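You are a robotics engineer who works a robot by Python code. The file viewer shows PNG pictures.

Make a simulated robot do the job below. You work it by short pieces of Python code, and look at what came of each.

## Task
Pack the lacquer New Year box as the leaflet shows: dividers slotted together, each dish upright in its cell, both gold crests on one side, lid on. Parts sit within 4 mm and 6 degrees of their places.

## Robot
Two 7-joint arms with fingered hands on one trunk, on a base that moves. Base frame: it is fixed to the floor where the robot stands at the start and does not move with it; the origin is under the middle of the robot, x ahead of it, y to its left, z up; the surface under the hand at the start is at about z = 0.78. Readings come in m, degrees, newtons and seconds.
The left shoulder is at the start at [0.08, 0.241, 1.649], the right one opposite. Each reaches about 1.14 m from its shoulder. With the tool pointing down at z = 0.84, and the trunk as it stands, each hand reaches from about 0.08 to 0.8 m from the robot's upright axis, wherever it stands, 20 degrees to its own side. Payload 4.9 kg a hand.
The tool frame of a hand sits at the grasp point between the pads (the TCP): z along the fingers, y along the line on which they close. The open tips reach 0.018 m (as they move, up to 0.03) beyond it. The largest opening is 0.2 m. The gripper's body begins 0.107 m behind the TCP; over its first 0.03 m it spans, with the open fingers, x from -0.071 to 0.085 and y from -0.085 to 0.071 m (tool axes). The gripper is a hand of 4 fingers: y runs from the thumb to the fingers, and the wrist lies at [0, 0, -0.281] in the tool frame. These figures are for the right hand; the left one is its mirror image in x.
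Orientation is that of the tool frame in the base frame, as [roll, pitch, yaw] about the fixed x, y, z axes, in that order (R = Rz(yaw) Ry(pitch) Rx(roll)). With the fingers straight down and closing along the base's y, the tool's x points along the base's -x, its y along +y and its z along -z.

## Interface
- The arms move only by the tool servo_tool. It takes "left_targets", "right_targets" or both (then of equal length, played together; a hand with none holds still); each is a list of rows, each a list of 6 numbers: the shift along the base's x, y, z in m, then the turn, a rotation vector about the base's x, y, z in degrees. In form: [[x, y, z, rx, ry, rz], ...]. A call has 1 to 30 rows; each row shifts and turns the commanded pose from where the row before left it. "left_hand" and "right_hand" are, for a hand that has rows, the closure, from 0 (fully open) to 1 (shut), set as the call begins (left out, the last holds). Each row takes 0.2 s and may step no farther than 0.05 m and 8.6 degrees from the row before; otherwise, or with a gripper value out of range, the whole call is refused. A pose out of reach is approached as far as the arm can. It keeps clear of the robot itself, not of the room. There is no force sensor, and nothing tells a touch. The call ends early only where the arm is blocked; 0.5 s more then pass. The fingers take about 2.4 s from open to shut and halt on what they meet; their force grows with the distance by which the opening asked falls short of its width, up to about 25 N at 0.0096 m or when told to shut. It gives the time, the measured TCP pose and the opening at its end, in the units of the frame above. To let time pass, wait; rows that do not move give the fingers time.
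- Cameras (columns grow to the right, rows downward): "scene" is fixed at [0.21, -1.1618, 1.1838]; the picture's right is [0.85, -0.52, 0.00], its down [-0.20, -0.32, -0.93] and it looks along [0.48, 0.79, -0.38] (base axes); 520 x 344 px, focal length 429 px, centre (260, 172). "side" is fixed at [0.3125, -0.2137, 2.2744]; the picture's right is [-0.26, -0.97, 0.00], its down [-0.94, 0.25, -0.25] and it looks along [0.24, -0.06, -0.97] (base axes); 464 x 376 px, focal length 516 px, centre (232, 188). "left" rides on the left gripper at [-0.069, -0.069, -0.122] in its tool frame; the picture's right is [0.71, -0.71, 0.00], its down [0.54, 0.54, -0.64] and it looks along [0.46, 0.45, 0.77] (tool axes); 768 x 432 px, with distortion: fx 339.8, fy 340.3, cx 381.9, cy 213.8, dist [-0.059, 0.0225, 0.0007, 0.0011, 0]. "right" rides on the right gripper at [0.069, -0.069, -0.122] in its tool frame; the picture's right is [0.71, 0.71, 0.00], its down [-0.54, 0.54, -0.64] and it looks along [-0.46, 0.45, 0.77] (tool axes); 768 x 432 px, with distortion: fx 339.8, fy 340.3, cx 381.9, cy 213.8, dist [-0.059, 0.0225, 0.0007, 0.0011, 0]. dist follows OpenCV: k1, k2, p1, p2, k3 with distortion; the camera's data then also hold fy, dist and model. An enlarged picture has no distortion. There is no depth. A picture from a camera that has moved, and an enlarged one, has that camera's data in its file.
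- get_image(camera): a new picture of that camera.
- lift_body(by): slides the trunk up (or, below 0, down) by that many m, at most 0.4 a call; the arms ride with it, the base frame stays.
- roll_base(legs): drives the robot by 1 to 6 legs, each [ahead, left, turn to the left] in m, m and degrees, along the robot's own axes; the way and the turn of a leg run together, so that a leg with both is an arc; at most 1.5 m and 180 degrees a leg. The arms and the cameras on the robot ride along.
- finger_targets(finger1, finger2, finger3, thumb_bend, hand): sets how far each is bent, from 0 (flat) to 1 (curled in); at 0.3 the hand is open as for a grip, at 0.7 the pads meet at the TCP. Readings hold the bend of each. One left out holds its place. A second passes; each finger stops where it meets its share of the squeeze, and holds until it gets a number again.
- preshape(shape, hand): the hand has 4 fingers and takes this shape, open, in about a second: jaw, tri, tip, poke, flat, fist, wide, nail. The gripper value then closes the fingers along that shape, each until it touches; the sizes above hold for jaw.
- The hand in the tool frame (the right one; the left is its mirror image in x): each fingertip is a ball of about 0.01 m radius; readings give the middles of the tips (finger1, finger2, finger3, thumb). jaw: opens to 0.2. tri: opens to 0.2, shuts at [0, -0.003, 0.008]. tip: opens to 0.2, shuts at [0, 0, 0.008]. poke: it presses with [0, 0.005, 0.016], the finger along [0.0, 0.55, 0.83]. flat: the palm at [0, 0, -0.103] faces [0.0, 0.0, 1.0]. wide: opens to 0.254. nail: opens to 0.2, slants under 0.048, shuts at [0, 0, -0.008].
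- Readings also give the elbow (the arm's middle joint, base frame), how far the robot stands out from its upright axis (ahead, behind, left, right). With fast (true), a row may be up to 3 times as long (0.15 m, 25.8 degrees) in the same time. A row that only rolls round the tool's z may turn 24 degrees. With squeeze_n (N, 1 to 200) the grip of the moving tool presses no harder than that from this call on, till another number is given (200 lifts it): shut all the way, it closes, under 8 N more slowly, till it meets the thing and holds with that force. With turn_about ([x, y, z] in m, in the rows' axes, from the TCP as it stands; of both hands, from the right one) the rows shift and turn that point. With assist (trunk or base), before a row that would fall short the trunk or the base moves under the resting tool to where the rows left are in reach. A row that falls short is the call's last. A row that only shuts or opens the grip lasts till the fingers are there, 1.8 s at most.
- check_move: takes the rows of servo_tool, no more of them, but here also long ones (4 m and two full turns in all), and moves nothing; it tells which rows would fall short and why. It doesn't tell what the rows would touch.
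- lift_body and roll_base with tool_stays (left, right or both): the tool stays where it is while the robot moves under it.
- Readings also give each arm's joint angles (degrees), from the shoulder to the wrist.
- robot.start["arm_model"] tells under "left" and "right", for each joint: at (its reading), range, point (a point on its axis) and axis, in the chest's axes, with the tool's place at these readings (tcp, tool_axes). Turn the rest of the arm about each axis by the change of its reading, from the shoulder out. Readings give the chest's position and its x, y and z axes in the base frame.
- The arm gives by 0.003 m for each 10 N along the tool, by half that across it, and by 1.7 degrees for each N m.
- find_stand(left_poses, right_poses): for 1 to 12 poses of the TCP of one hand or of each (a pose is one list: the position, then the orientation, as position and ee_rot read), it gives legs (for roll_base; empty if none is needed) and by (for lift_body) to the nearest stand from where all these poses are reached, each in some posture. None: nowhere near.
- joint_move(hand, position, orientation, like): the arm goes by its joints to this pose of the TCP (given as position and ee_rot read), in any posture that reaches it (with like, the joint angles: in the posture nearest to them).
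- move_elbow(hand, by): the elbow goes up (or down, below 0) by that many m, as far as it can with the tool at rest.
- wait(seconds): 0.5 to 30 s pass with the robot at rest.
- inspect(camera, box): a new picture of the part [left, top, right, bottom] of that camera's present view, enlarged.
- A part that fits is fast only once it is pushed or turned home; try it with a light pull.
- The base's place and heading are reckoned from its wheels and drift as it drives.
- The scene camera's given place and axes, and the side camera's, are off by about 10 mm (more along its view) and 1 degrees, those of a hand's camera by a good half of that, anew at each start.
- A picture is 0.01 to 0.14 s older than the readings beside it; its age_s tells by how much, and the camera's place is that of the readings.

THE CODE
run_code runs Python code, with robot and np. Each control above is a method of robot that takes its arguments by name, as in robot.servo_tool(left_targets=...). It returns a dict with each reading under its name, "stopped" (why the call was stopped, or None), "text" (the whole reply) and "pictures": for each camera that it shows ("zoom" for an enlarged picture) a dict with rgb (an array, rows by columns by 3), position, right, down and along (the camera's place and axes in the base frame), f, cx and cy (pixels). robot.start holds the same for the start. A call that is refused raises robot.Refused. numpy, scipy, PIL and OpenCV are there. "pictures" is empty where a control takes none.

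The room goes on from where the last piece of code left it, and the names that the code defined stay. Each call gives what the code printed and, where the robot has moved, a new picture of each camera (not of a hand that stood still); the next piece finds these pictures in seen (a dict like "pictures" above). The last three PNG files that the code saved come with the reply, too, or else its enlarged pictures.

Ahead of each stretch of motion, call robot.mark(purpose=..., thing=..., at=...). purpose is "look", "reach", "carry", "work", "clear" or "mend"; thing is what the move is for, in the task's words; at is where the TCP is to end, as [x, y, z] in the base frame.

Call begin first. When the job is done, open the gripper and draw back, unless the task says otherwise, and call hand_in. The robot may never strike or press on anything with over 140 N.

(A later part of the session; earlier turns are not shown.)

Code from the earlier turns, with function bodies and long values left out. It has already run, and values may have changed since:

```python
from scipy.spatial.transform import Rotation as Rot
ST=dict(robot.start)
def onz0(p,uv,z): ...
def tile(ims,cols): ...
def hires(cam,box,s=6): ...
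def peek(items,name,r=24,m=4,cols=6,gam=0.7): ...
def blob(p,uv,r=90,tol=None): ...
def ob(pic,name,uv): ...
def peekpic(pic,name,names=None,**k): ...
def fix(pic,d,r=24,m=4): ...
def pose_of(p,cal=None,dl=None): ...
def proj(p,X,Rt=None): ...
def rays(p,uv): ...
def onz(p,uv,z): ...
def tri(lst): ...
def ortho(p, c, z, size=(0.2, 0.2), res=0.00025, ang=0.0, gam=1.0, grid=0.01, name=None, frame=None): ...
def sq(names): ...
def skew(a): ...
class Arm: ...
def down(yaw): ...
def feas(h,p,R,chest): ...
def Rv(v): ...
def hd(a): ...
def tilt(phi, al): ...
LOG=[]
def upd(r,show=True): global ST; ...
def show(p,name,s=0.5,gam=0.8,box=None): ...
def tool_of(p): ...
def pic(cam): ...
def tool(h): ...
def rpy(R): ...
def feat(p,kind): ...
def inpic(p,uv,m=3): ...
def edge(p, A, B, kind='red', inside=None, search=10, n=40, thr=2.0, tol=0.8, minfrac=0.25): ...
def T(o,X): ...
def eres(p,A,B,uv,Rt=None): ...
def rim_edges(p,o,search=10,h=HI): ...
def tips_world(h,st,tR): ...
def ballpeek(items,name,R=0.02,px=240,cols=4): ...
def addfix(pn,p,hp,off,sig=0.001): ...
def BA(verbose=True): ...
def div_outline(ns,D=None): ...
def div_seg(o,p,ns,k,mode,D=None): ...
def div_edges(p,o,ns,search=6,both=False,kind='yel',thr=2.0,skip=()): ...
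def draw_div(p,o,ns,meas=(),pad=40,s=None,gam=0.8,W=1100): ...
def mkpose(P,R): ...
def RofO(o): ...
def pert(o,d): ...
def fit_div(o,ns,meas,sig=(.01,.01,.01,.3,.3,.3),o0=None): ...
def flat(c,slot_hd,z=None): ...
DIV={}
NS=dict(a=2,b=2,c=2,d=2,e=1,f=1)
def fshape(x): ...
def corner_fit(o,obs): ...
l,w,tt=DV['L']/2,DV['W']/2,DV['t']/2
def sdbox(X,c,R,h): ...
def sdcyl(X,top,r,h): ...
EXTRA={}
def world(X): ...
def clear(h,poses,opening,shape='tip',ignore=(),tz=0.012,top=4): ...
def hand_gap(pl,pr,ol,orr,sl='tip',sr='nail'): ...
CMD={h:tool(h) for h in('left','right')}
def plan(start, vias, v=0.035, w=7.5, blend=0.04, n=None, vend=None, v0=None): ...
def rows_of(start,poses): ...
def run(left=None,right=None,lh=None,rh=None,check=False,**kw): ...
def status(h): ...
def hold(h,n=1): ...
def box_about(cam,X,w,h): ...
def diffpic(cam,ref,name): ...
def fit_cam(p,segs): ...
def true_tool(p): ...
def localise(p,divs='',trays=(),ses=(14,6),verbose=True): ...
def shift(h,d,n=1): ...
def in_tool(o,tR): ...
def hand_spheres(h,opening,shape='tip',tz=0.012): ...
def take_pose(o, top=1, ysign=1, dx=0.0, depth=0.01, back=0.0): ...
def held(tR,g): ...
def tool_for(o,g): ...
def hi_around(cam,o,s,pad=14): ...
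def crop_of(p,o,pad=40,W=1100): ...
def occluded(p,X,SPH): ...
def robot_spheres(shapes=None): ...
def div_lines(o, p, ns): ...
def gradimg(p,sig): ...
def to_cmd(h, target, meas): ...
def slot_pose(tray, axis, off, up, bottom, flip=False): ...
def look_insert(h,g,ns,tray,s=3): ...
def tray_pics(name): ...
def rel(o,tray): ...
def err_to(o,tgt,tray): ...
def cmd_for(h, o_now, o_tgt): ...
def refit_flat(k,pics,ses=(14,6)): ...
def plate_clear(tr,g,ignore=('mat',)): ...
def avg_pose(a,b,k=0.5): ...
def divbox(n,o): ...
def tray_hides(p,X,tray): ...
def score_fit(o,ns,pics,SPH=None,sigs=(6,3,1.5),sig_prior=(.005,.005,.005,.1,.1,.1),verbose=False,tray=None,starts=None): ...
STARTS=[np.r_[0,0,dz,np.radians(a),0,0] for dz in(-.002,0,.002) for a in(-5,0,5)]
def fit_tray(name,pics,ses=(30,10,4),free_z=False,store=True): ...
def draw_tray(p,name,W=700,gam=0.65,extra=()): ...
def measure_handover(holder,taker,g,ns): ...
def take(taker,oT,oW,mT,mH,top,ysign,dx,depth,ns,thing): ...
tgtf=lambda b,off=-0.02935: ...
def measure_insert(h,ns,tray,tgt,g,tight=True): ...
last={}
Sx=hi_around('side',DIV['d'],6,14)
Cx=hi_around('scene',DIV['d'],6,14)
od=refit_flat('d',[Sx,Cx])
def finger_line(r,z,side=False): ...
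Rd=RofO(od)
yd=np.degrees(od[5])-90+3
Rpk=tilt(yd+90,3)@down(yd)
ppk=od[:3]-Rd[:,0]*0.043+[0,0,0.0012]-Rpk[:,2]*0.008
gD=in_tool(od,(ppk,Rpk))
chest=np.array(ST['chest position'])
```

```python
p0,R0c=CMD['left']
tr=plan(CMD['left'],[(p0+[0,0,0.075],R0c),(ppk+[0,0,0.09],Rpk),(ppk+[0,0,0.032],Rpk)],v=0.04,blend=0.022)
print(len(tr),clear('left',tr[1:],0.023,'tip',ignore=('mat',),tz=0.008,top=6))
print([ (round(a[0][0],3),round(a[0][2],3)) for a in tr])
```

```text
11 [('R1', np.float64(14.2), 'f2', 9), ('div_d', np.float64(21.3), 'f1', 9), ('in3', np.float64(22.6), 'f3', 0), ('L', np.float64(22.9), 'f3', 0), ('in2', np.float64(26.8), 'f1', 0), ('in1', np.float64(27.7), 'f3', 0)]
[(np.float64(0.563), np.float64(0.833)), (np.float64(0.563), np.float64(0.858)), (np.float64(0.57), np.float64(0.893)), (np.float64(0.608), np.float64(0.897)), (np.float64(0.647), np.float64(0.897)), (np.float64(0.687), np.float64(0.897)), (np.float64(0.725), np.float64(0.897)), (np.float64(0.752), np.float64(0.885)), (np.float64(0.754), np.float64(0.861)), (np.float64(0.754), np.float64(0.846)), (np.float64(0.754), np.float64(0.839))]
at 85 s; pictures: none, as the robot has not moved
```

```python
robot.mark(purpose='reach',thing='fourth divider',at=ppk.tolist())
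run(left=tr)
St,Ct=tray_pics('L'); fit_tray('L',[St,Ct],store=False)
L6=hires('left',[110,0,700,400],2)
tl=localise(L6,divs='d',trays=['L'])
print(tl[0],(tl[0]-CMD['left'][0])*1000,np.degrees(Rot.from_matrix(tl[1]@CMD['left'][1].T).as_rotvec()))
draw_div(L6,DIV['d'],2,[],pad=150,W=1000).save('z1.png')
draw_tray(St,'L').save('z2.png')
```

```text
left t=87.9 [ 0.7529 -0.1332  0.838 ] err mm [-0.7  0.4 -0.5] deg [ 0.01  0.3  -0.19] open 0.0223 q [-15.1, 23.1, -13.1, 65.9, 2.5, -89.9, 27.4] chest z 1.5676
   tips [[-0.1467, 0.0004, -0.014], [0.0003, 0.0212, 0.0081], [0.1446, -0.0002, -0.0121], [0.0, -0.0213, 0.0083]] [0.0, 0.66, 0.0, 0.66]
tray L [ 0.5913 -0.0968  0.8457] moved mm [-0.02 -0.01  0.  ] deg -0.07 [('si+x', 0.5), ('si-y', 0.1), ('si-x', 0.5), ('sc+x', 0.3), ('sc-y', 1.0), ('sc-x', 0.4), ('sc+y', 0.5)]
dl [ 0.2 -0.7  1.1] [-0.01 -0.1   0.1 ] n 8 res 0.15 0.4
[ 0.7532 -0.1338  0.8392] [-0.3921 -0.2483  0.6925] [ 0.0053  0.196  -0.0874]
at 88 s; pictures: scene, left, side, z1.png, z2.png
```

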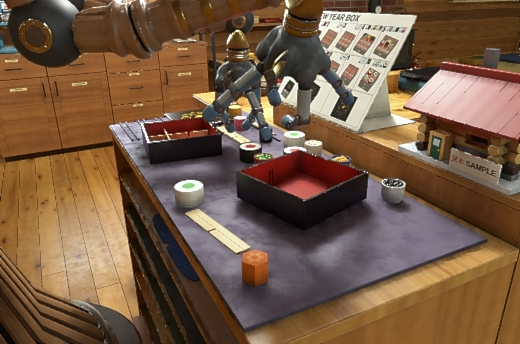

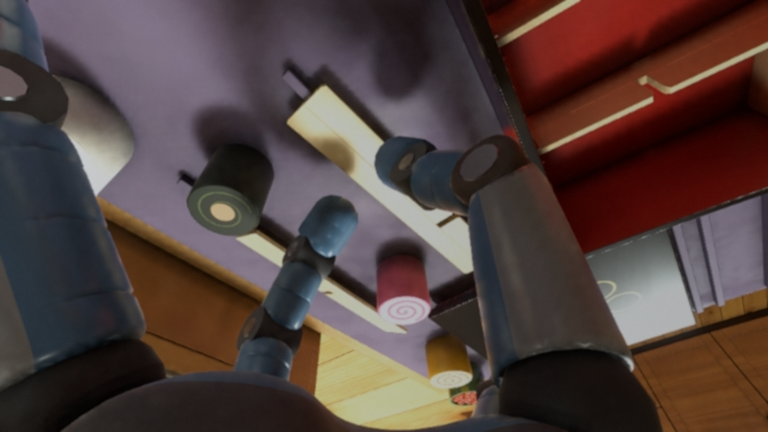

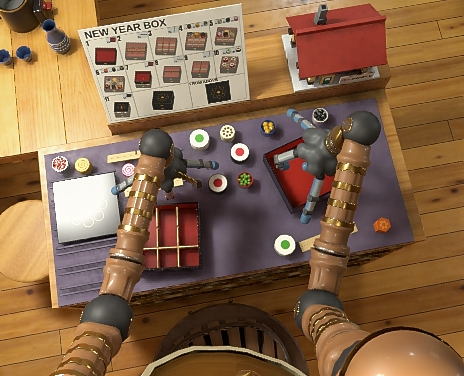

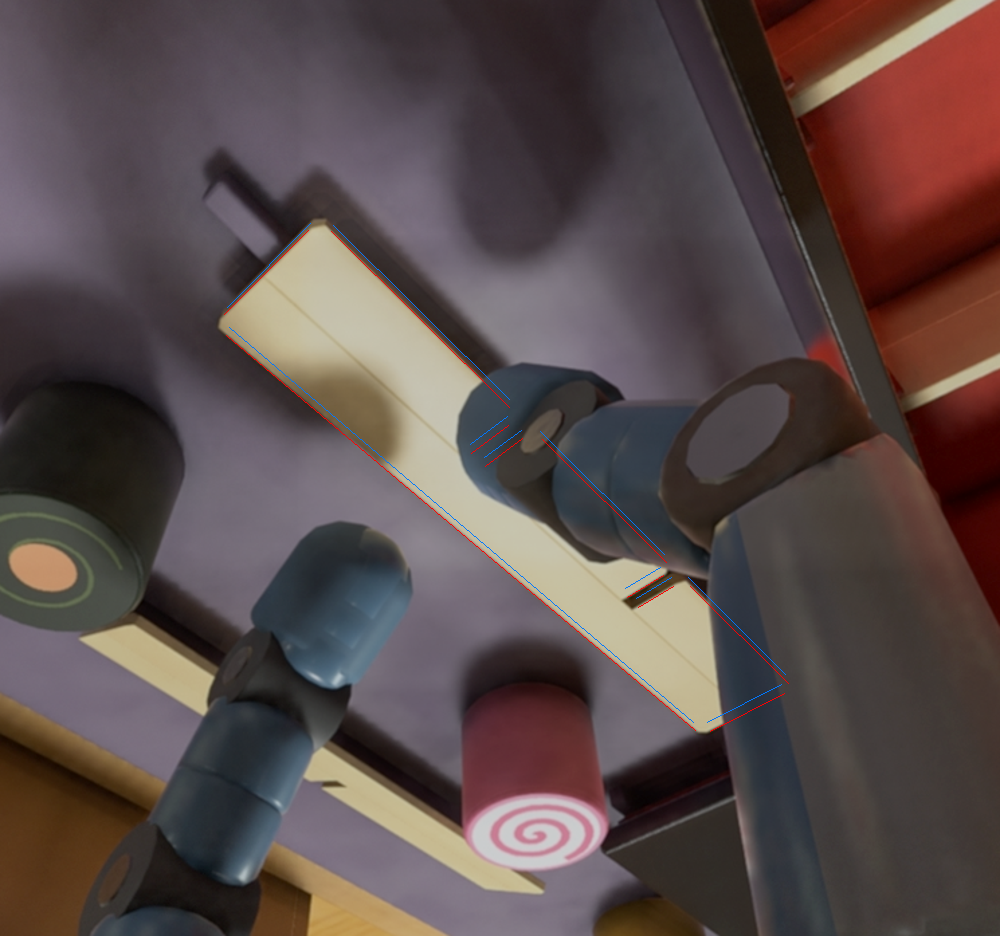

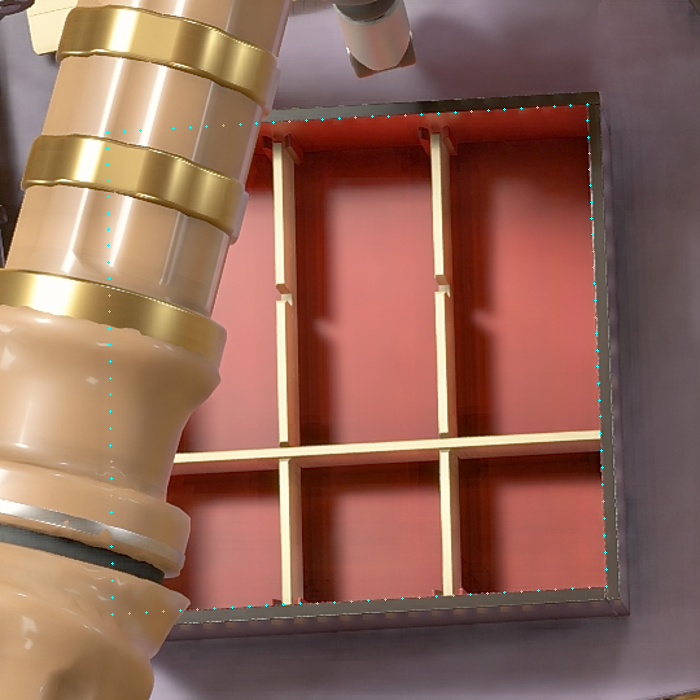

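```python
upd(robot.preshape(shape='tip',hand='right'))
tg=to_cmd('left',(ppk,Rpk),tl)
run(left=plan(CMD['left'],[tg],v=0.014,vend=0.002),lh=0.8)
L7=hires('left',[110,0,700,400],2)
tl=localise(L7,divs='d',trays=['L'])
print(tl[0],(tl[0]-ppk)*1000)
print(tips_world('left',ST,tl)); print(in_tool(DIV['d'],tl))
draw_div(L7,DIV['d'],2,[],pad=150,W=900).save('z1.png')
Cx=hi_around('scene',DIV['d'],6,20); draw_div(Cx,DIV['d'],2,[],pad=120,W=900).save('z2.png')
```

```text
left t=90.1 [ 0.7521 -0.134   0.8076] err mm [-1.9 -0.7  1.7] deg [-0.24  0.35 -0.11] open 0.0398 q [-15.5, 23.8, -13.0, 60.5, 2.8, -85.1, 27.5] chest z 1.5676
   tips [[-0.1467, 0.0004, -0.014], [0.0009, 0.0282, 0.0084], [0.1446, -0.0002, -0.0121], [0.0001, -0.0289, 0.0085]] [0.0, 0.62, 0.0, 0.62]
dl [ 1.8 -0.2 -0.2] [0.48 0.2  0.18] n 12 res 0.47 1.3
[ 0.7533 -0.1329  0.8078] [-0.321   0.587   1.2729]
[[ 0.7553 -0.2802  0.8135]
 [ 0.7814 -0.1313  0.7993]
 [ 0.7516  0.0107  0.828 ]
 [ 0.7243 -0.1327  0.7995]]
(array([0.0421, 0.0027, 0.0128]), array([[ 0.997 ,  0.0545,  0.0556],
       [ 0.0551, -0.9985, -0.0079],
       [ 0.055 ,  0.0109, -0.9984]]))
at 90 s; pictures: scene, right, left, side, z1.png, z2.png
```

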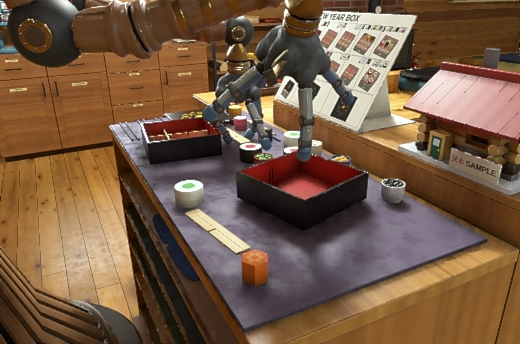

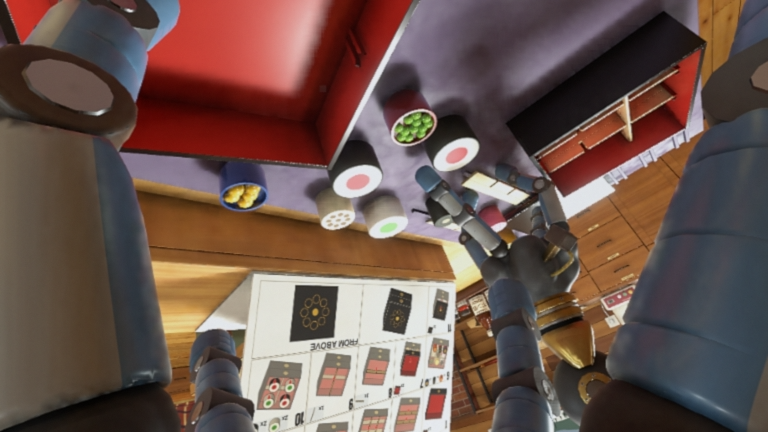

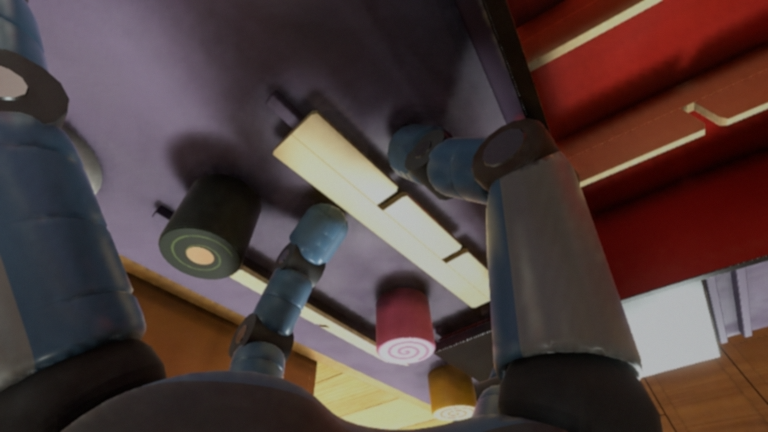

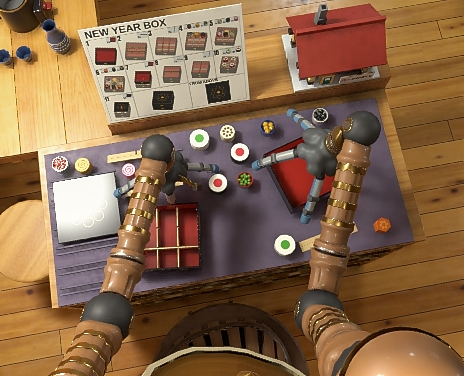

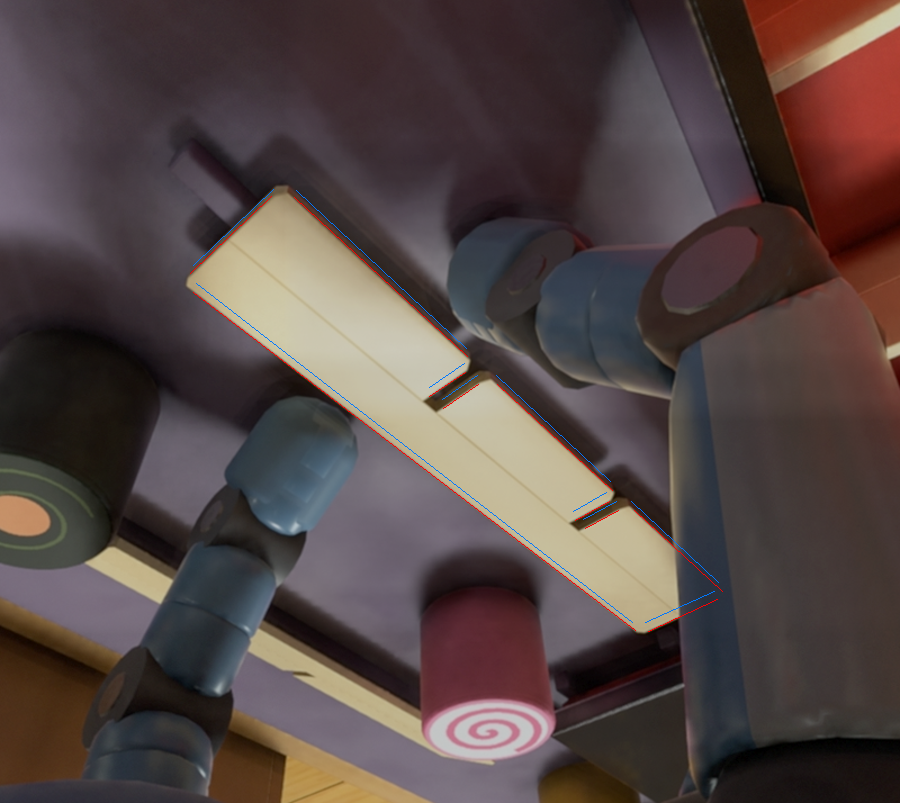

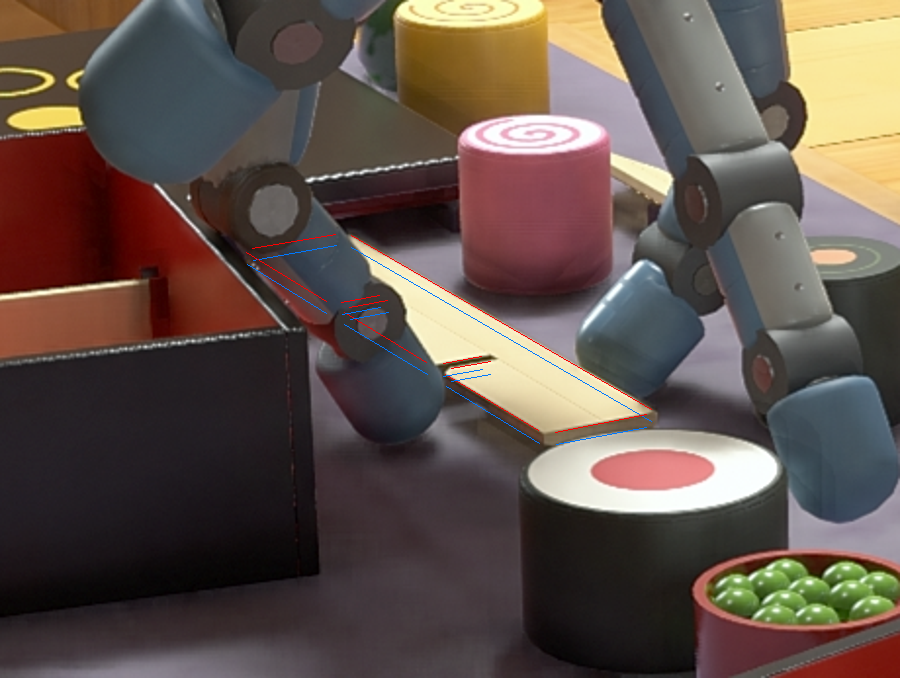

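```python
run(left=hold('left'),lh=1.0,squeeze_n=8)
L7=hires('left',[110,0,700,400],2)
SPH=robot_spheres(); o1=score_fit(DIV['d'],2,[L7],SPH,(6,3,1.5),starts=STARTS[3:6]); gD=in_tool(o1,tool_of(L7)); print(gD)
draw_div(L7,o1,2,[],pad=150,W=900).save('z1.png')
Cx=hi_around('scene',DIV['d'],6,20); draw_div(Cx,DIV['d'],2,[],pad=120,W=900).save('z2.png')
```

```text
left t=90.8 [ 0.7528 -0.1339  0.8092] err mm [-1.2 -0.6  3.4] deg [-0.26  0.31 -0.17] open 0.0263 q [-15.5, 23.7, -13.0, 60.7, 2.8, -85.1, 27.4] chest z 1.5675
   tips [[-0.1467, 0.0004, -0.014], [0.0005, 0.025, 0.0078], [0.1446, -0.0002, -0.0121], [-0.0005, -0.0214, 0.0087]] [0.0, 0.64, 0.0, 0.65]
(array([0.0438, 0.004 , 0.0142]), array([[ 0.9994,  0.034 ,  0.0059],
       [ 0.0337, -0.9986,  0.0397],
       [ 0.0073, -0.0395, -0.9992]]))
at 91 s; pictures: scene, left, side, z1.png, z2.png
```

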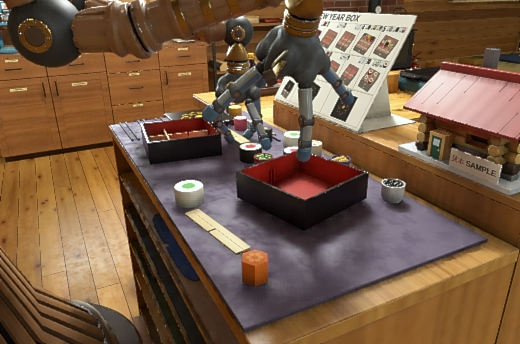

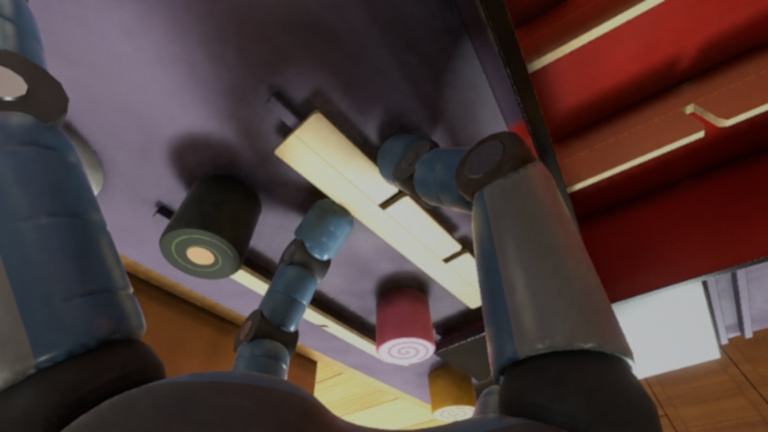

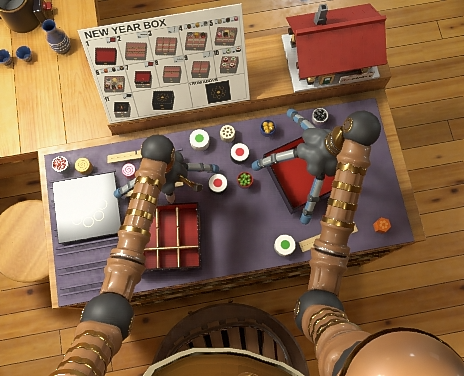

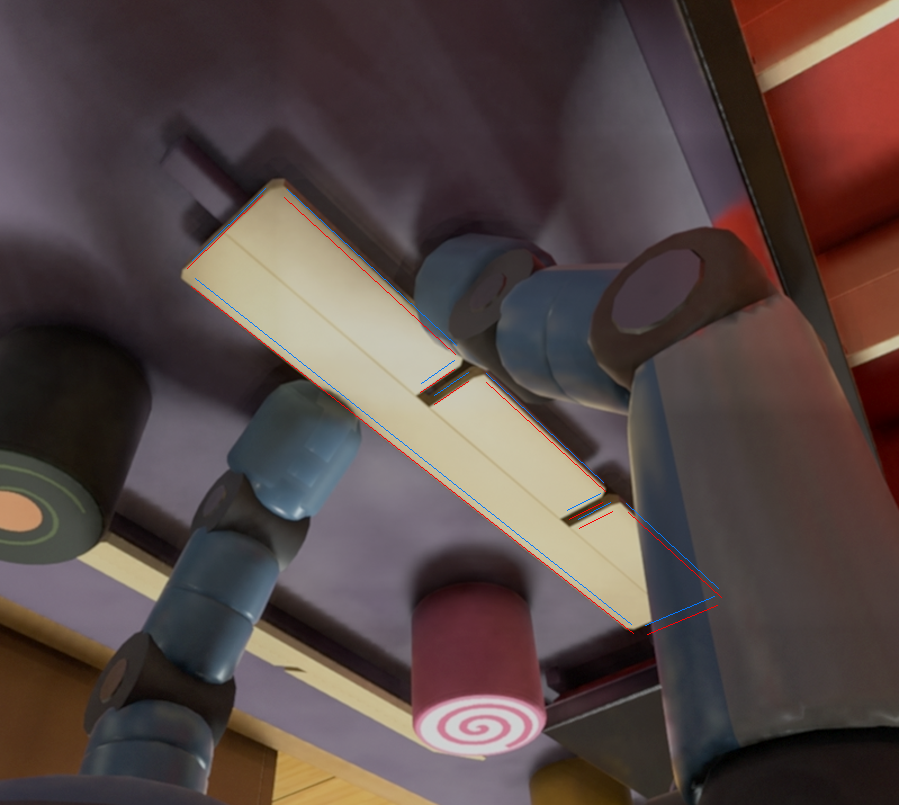

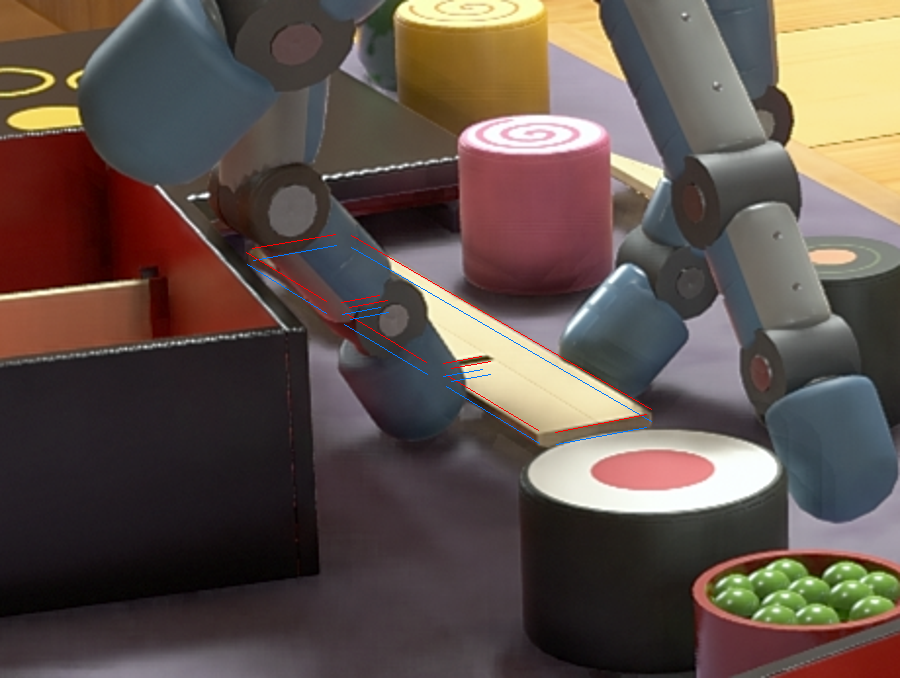

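```python
robot.mark(purpose='carry',thing='fourth divider',at=[0.64,-0.25,0.93])
p0,R0c=CMD['left']
run(left=[(p0+[0,0,z],R0c) for z in(0.006,0.016,0.030,0.044,0.052)])
L7=hires('left',[110,0,700,400],2)
SPH=robot_spheres(); o0=held(tool_of(L7),in_tool(DIV['d'],tl)); 
o1=score_fit(o0,2,[L7],SPH,(10,5,2),(.005,.005,.005,.15,.15,.1),starts=[np.zeros(6),np.r_[0,0,-.002,0,.06,0],np.r_[0,0,-.002,0,-.06,0]]); gD=in_tool(o1,tool_of(L7)); print(gD)
draw_div(L7,o1,2,[],pad=150,W=900).save('z1.png')
Cx=hi_around('scene',o1,6,20); draw_div(Cx,o1,2,[],pad=120,W=900).save('z2.png')
```

```text
left t=92.3 [ 0.7524 -0.1318  0.8578] err mm [-1.6  1.5 -0. ] deg [-0.15  0.06 -0.16] open 0.0274 q [-14.9, 22.4, -12.8, 69.7, 2.3, -92.5, 27.2] chest z 1.5674
   tips [[-0.117, -0.0004, 0.0052], [-0.0004, 0.0235, 0.0083], [0.1201, 0.0001, 0.0044], [-0.0005, -0.0211, 0.0069]] [0.25, 0.65, 0.23, 0.65]
(array([0.0442, 0.0042, 0.0175]), array([[ 0.9981,  0.0259,  0.0554],
       [ 0.0233, -0.9986,  0.0475],
       [ 0.0566, -0.0461, -0.9973]]))
at 92 s; pictures: scene, left, side, z1.png, z2.png
```

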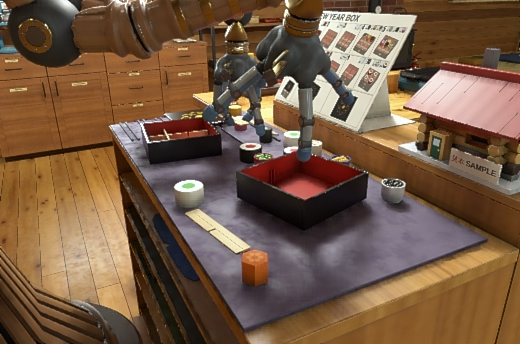

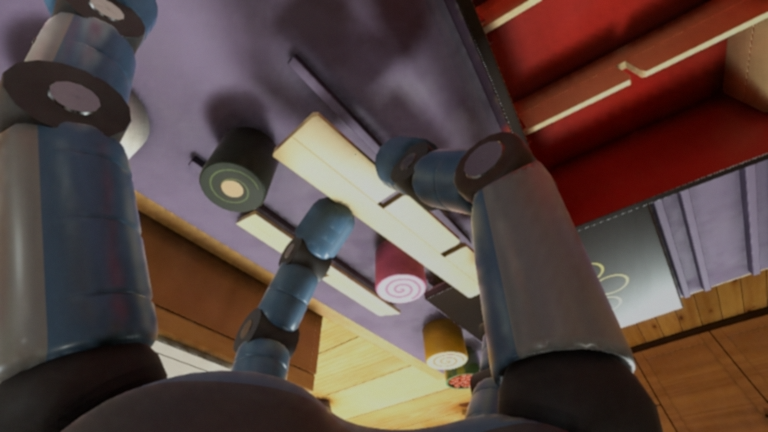

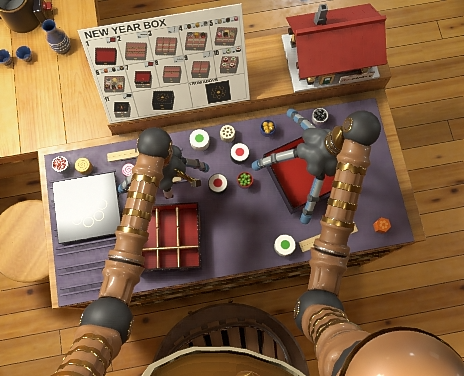

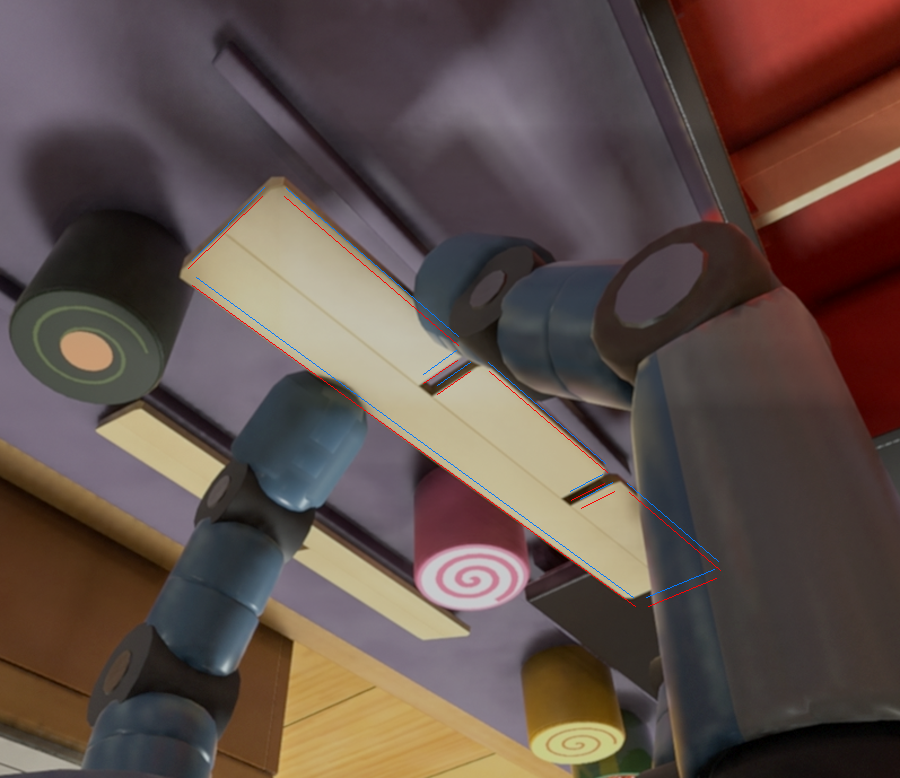

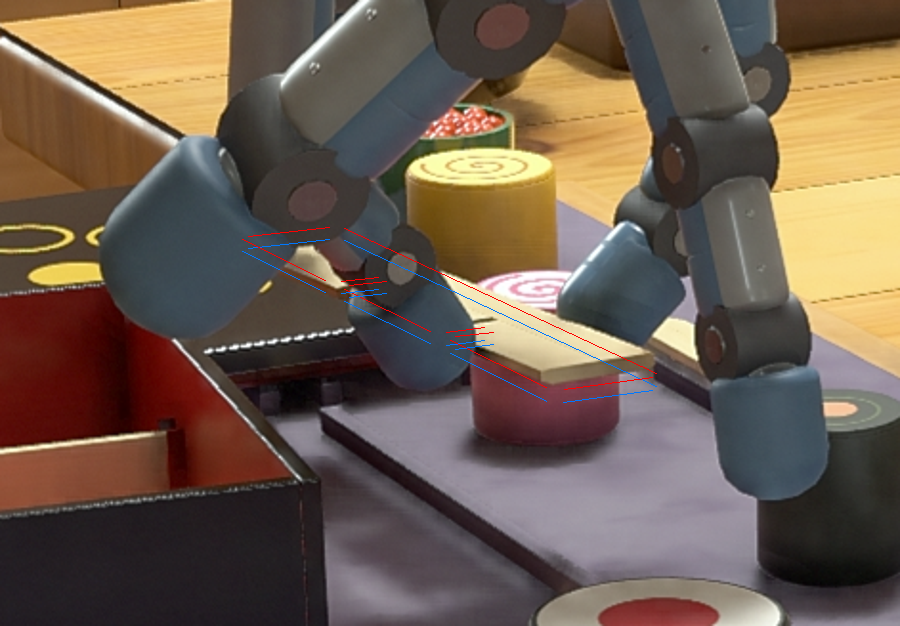

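```python
Cx['blur']=0.6; Sx=hi_around('side',o1,6); Sx['blur']=0.6
g1=(np.array([0.043,0.001,0.014]),Rv([0,-5.5,0])@np.array([[0.999,0.03,0],[0.03,-0.999,0],[0,0,-1.]]))
U_,_,V_=np.linalg.svd(g1[1]); g1=(g1[0],U_@V_)
o2=score_fit(held(tool_of(L7),g1),2,[L7,Cx,Sx],SPH,(5,2.5,1.5),(.003,.003,.003,.06,.06,.04),starts=[np.zeros(6)]); gD=in_tool(o2,tool_of(L7)); print(gD)
tile([draw_div(L7,o2,2,[],pad=100,W=700),draw_div(Cx,o2,2,[],pad=100,W=700)],2).save('z1.png')
EXTRA.pop('div_d',None)
PH=(np.array([0.64,-0.25,0.93]),tilt(-95,55)@down(-95)); oh=held(PH,gD)
PT=take_pose(oh,-1,-1,0.003,0.009); PB=take_pose(oh,-1,-1,0.003,0.009,0.055); PB2=take_pose(oh,-1,-1,0.003,0.009,0.10)
print(PT[0],rpy(PT[1]),PB[0],CMD['right'][0],rpy(CMD['right'][1]))
p0,R0c=CMD['left']
mid=Rot.from_rotvec(Rot.from_matrix(PH[1]@R0c.T).as_rotvec()*0.12).as_matrix()@R0c
trL=plan(CMD['left'],[(p0+[-0.01,-0.005,0.055],mid),PH],v=0.035,w=7.5,blend=0.03)
trR=plan(CMD['right'],[PB],n=len(trL))
print(len(trL),clear('left',trL,0.027,'tipin'),plate_clear(trL,gD),clear('right',trR,0.03,'tip'))
print([hand_gap(a,b,0.027,0.03,'tipin','tip') for a,b in zip(trL,trR)][-8:])
r=run(left=trL,right=trR,check=True)
```

```text
(array([0.0426, 0.0019, 0.0133]), array([[ 0.9938,  0.0595,  0.0944],
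       [ 0.0473, -0.9909,  0.1264],
       [ 0.1011, -0.1211, -0.9875]]))
[ 0.6827 -0.2755  0.9343] [137.9286  -1.1032 168.6889] [ 0.6762 -0.3117  0.9751] [ 0.66 -0.48  0.96] [155.   0. 170.]
18 [('R1', np.float64(29.0), 'f2', 0), ('L', np.float64(36.1), 'f3', 0), ('kelp', np.float64(37.0), 'f1', 0), ('lid', np.float64(54.0), 'f0', 0)] (np.float64(0.0339), 'pink', 0) [('U', np.float64(78.3), 'f3', 4), ('house', np.float64(110.5), 'f2', 0), ('peas', np.float64(111.0), 'f3', 10), ('R1', np.float64(117.4), 'f3', 17)]
[(np.float64(64.9), 'f2', 'f0'), (np.float64(55.1), 'f2', 'f0'), (np.float64(50.0), 'f2', 'f0'), (np.float64(38.5), 'f1', 'f1'), (np.float64(31.4), 'f1', 'f1'), (np.float64(28.7), 'f1', 'f1'), (np.float64(28.2), 'f1', 'f1'), (np.float64(28.2), 'f1', 'f1')]
every row is in reach
left fingertips at the last pose, as now bent (base frame): [[0.523, -0.244, 0.926], [0.638, -0.269, 0.944], [0.759, -0.264, 0.927], [0.64, -0.243, 0.908]]
right fingertips at the last pose, as now bent (base frame): [[0.532, -0.292, 0.988], [0.695, -0.227, 1.044], [0.818, -0.35, 0.983], [0.66, -0.387, 0.896]]
at 92 s; pictures: scene, side, z1.png
```

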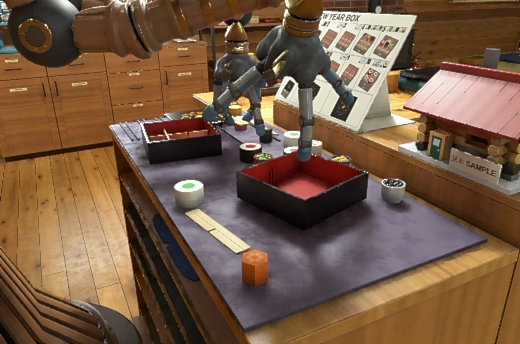

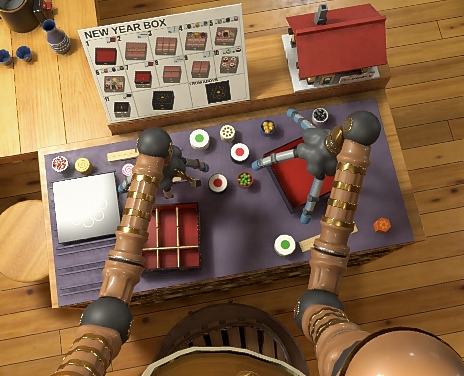

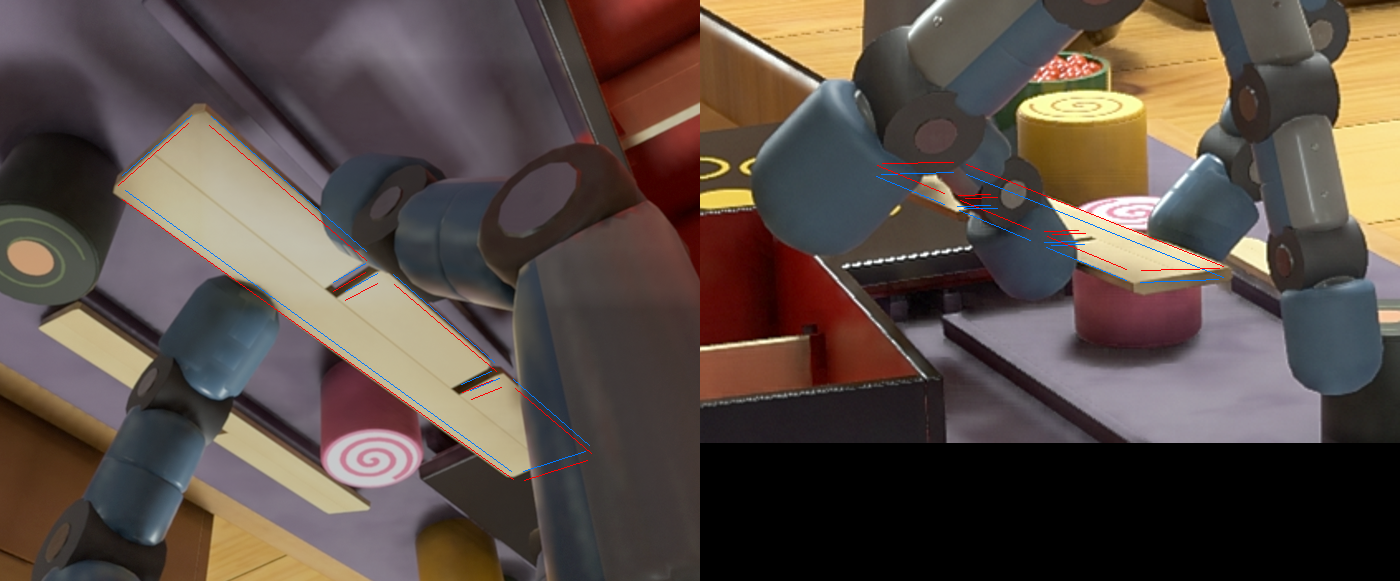

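```python
gD=g1; oh=held(PH,gD); PB=take_pose(oh,-1,-1,0.003,0.009,0.055)
trR=plan(CMD['right'],[PB],n=len(trL))
print([hand_gap(a,b,0.027,0.06,'tipin','tip')[0] for a,b in zip(trL,trR)][-8:])
run(left=trL,right=trR,rh=0.85)
oH,oW,oT,mH,mT=measure_handover('left','right',gD,2)
```

```text
[np.float64(63.2), np.float64(51.5), np.float64(36.0), np.float64(26.1), np.float64(22.3), np.float64(22.7), np.float64(24.3), np.float64(25.4)]
left t=96.4 [ 0.6393 -0.2503  0.9302] err mm [-0.7 -0.3  0.2] deg [0.16 0.09 0.02] open 0.0001 q [-3.9, 4.7, -11.4, 86.5, 55.2, -82.2, -83.2] chest z 1.569
   tips [[-0.1182, 0.0003, 0.0052], [0.0006, 0.0071, 0.008], [0.1195, -0.0002, 0.0049], [-0.0001, -0.0069, 0.0081]] [0.24, 0.71, 0.24, 0.7]
right t=96.4 [ 0.679  -0.3058  0.982 ] err mm [-0.3 -0.4  2.7] deg [ 0.11 -0.07  0.01] open 0.0287 q [-10.4, 4.6, 21.8, 103.6, 34.8, -106.6, -79.8] chest z 1.569
   tips [[0.1465, 0.0001, -0.0133], [-0.0005, 0.0241, 0.0077], [-0.1429, 0.0002, -0.0103], [-0.0001, -0.0234, 0.008]] [0.0, 0.64, 0.0, 0.64]
prior [ 0.6811 -0.266   0.9229] [ 4.82 -0.71 -0.94]
holder [ 0.6728 -0.2654  0.9128] [0. 0. 0.]
fixed [ 0.6688 -0.2686  0.916 ] [ 2.2  -2.26  2.98]
taker [ 0.6705 -0.2702  0.9127] [ 2.03 -3.19  2.9 ]
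(array([ 0.0347, -0.0072,  0.0199]), array([[ 0.994 ,  0.0049,  0.1097],
       [ 0.0142, -0.9964, -0.0837],
       [ 0.1089,  0.0848, -0.9904]]))
at 96 s; pictures: scene, right, left, side, z1.png, z2.png
```

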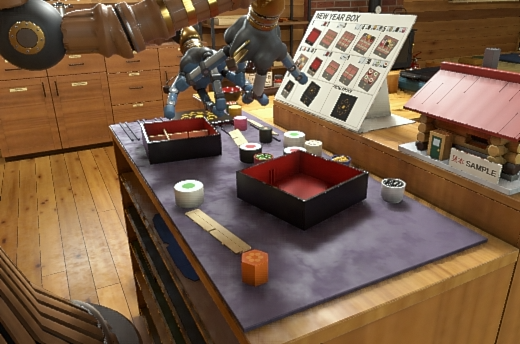

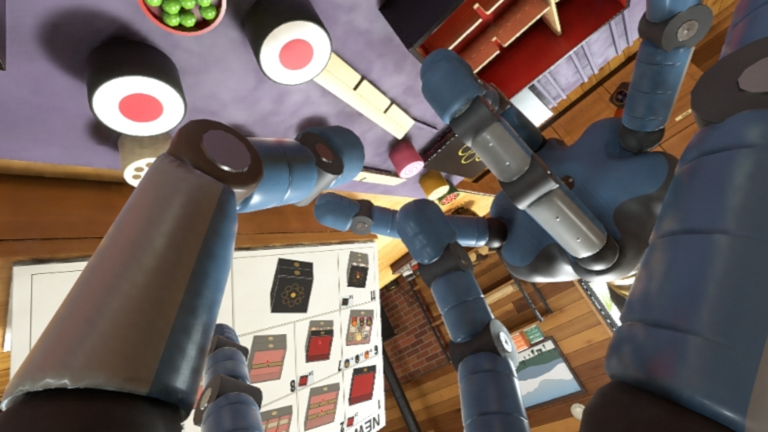

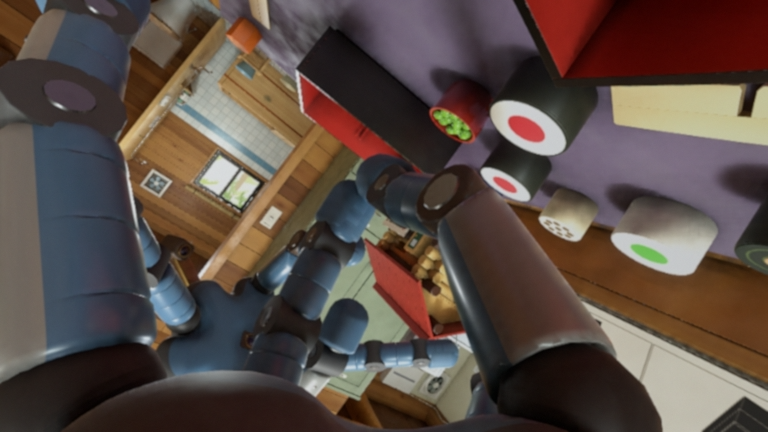

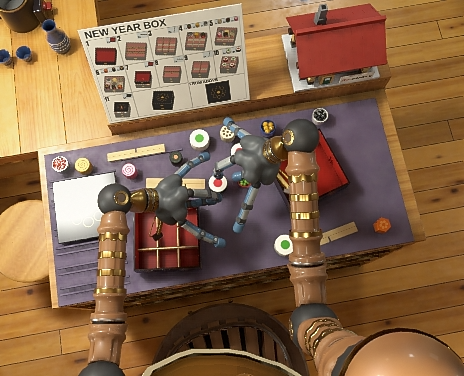

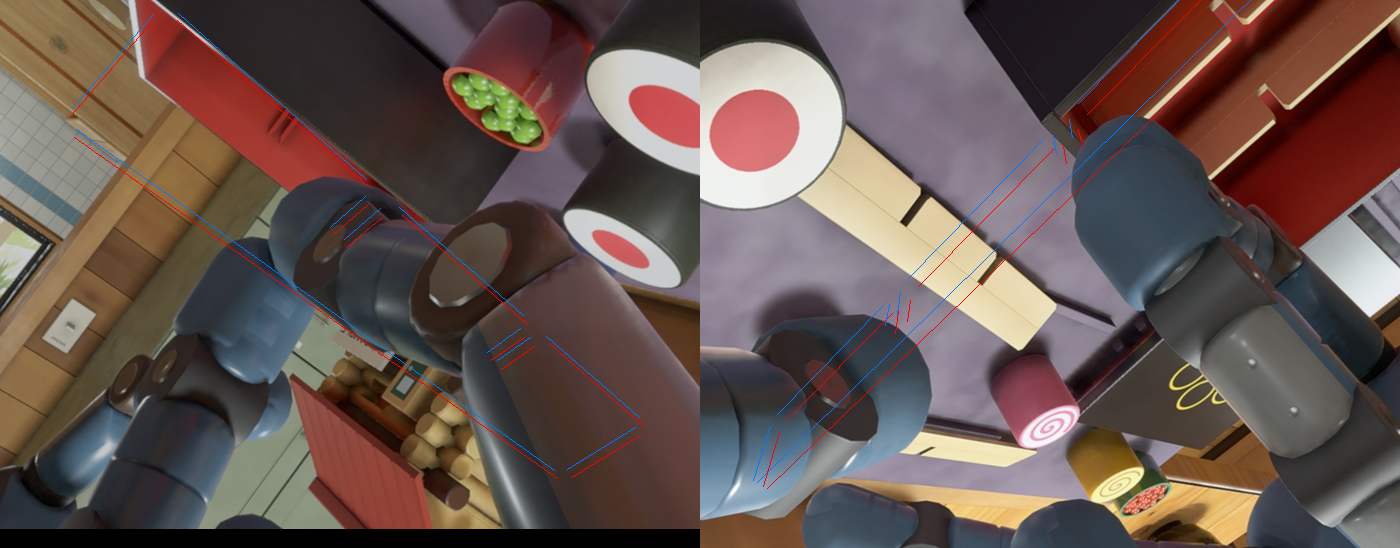

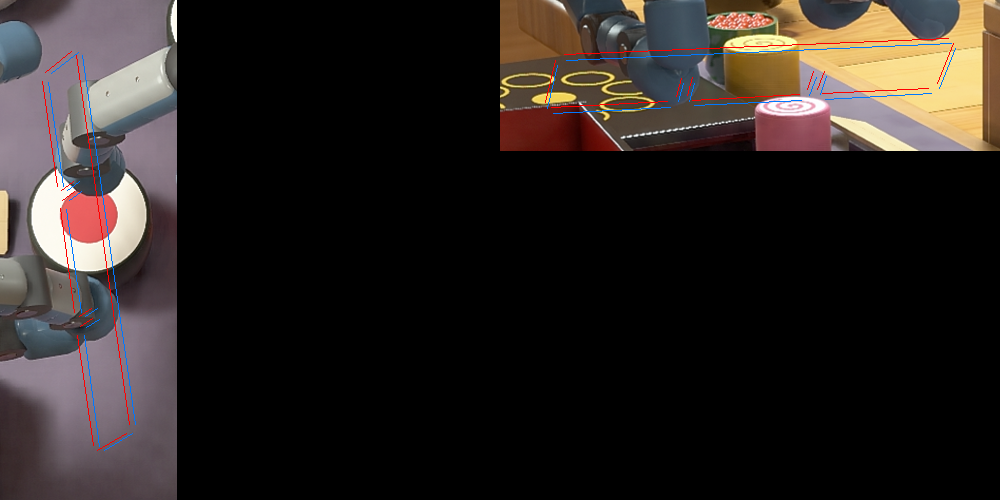

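```python
Sx=hires('side',[120,130,260,230],6); Rx=hires('right',[230,0,500,200],4); Lx=hires('left',[520,0,768,300],3); Cx=hires('scene',[190,110,330,180],6)
im=ortho(Sx,(0.73,-0.14),0.7912,(0.30,0.2),0.00025,grid=0.01,name='z1.png')
show(Rx,'z2.png',0.9); show(Cx,'z3.png',1.2)
```

```text
at 96 s; pictures: z1.png, z2.png, z3.png
```

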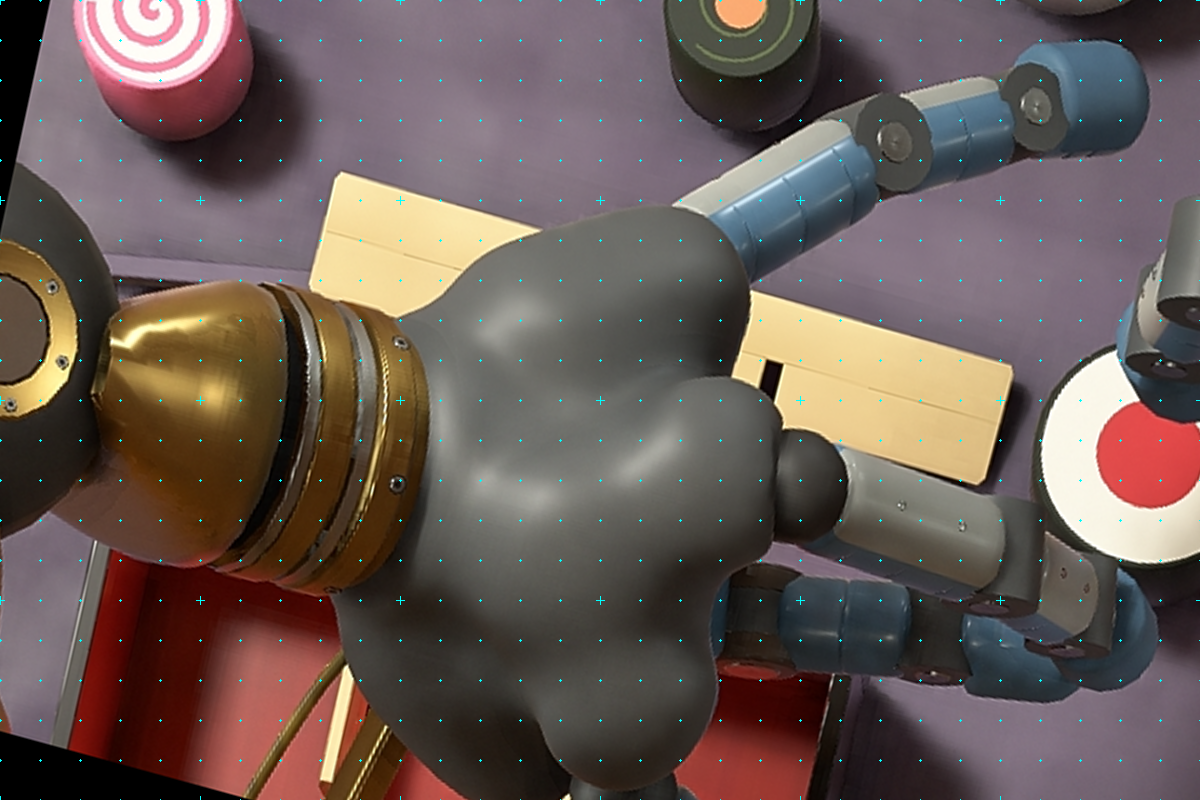

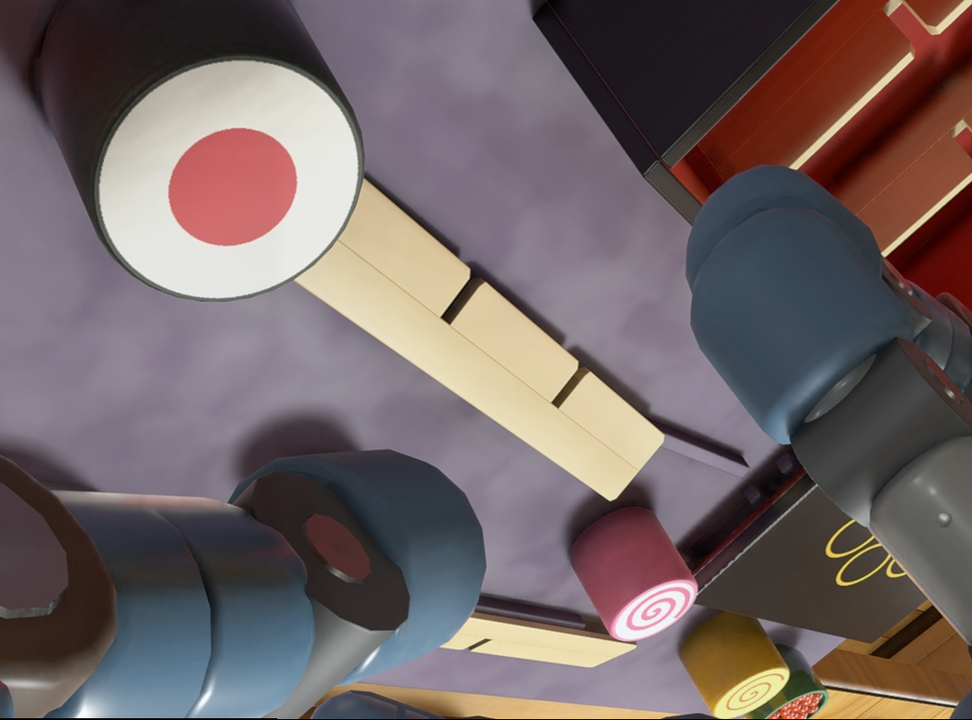

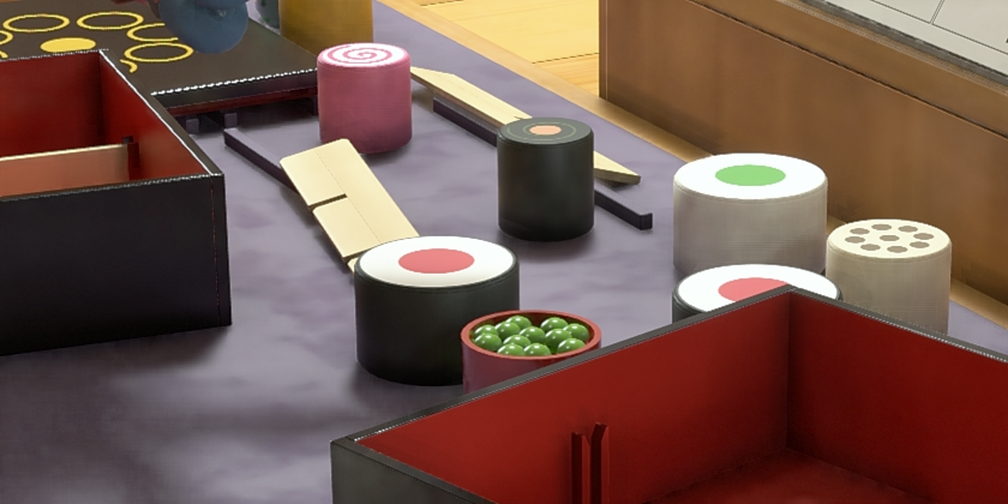

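```python
for p in(Sx,Cx): p['blur']=0.6
SPH=robot_spheres()
best=None
o0=mkpose(np.array([0.746,-0.1545,0.797]),Rot.from_rotvec(np.radians(-10)*hd(87.5)).as_matrix()@RofO(flat((0.746,-0.155),73.8+90,0.797)))
print(RofO(o0).round(3),RofO(od).round(3))
tlR=localise(Rx,trays=['L'],ses=(20,8,4))
od2=score_fit(o0,2,[Sx,Rx,Cx],SPH,(10,5,2,1.5),(.004,.004,.003,.1,.06,.04),starts=[np.zeros(6)],verbose=True)
print(od2,RofO(od2).round(3)); print(T(od2,np.array([[l,w,-tt],[l,-w,-tt],[-l,w,-tt],[-l,-w,-tt]])))
tile([draw_div(p,od2,2,[],pad=40,W=700) for p in(Sx,Rx,Cx)],2).save('z1.png')
```

```text
[[ 0.275 -0.946 -0.173]
 [ 0.96   0.278  0.008]
 [ 0.041 -0.169  0.985]] [[ 0.044 -0.999 -0.002]
 [ 0.999  0.044 -0.001]
 [ 0.001 -0.002  1.   ]]
dl [-0.1 -0.4 -0.5] [-0.04 -0.01  0.01] n 1 res 0.1 0.1
-257.5 [-0.5 -2.  -0. ] [-0.4  3.2  0.2]
[ 0.7478 -0.1555  0.7973 -0.1606 -0.102   1.2832] [[ 0.281 -0.945 -0.165]
 [ 0.96   0.275  0.062]
 [-0.014 -0.176  0.984]]
[[ 0.7584 -0.0675  0.7918]
 [ 0.7869 -0.0757  0.7971]
 [ 0.7092 -0.2355  0.7942]
 [ 0.7376 -0.2437  0.7995]]
at 96 s; pictures: z1.png
```

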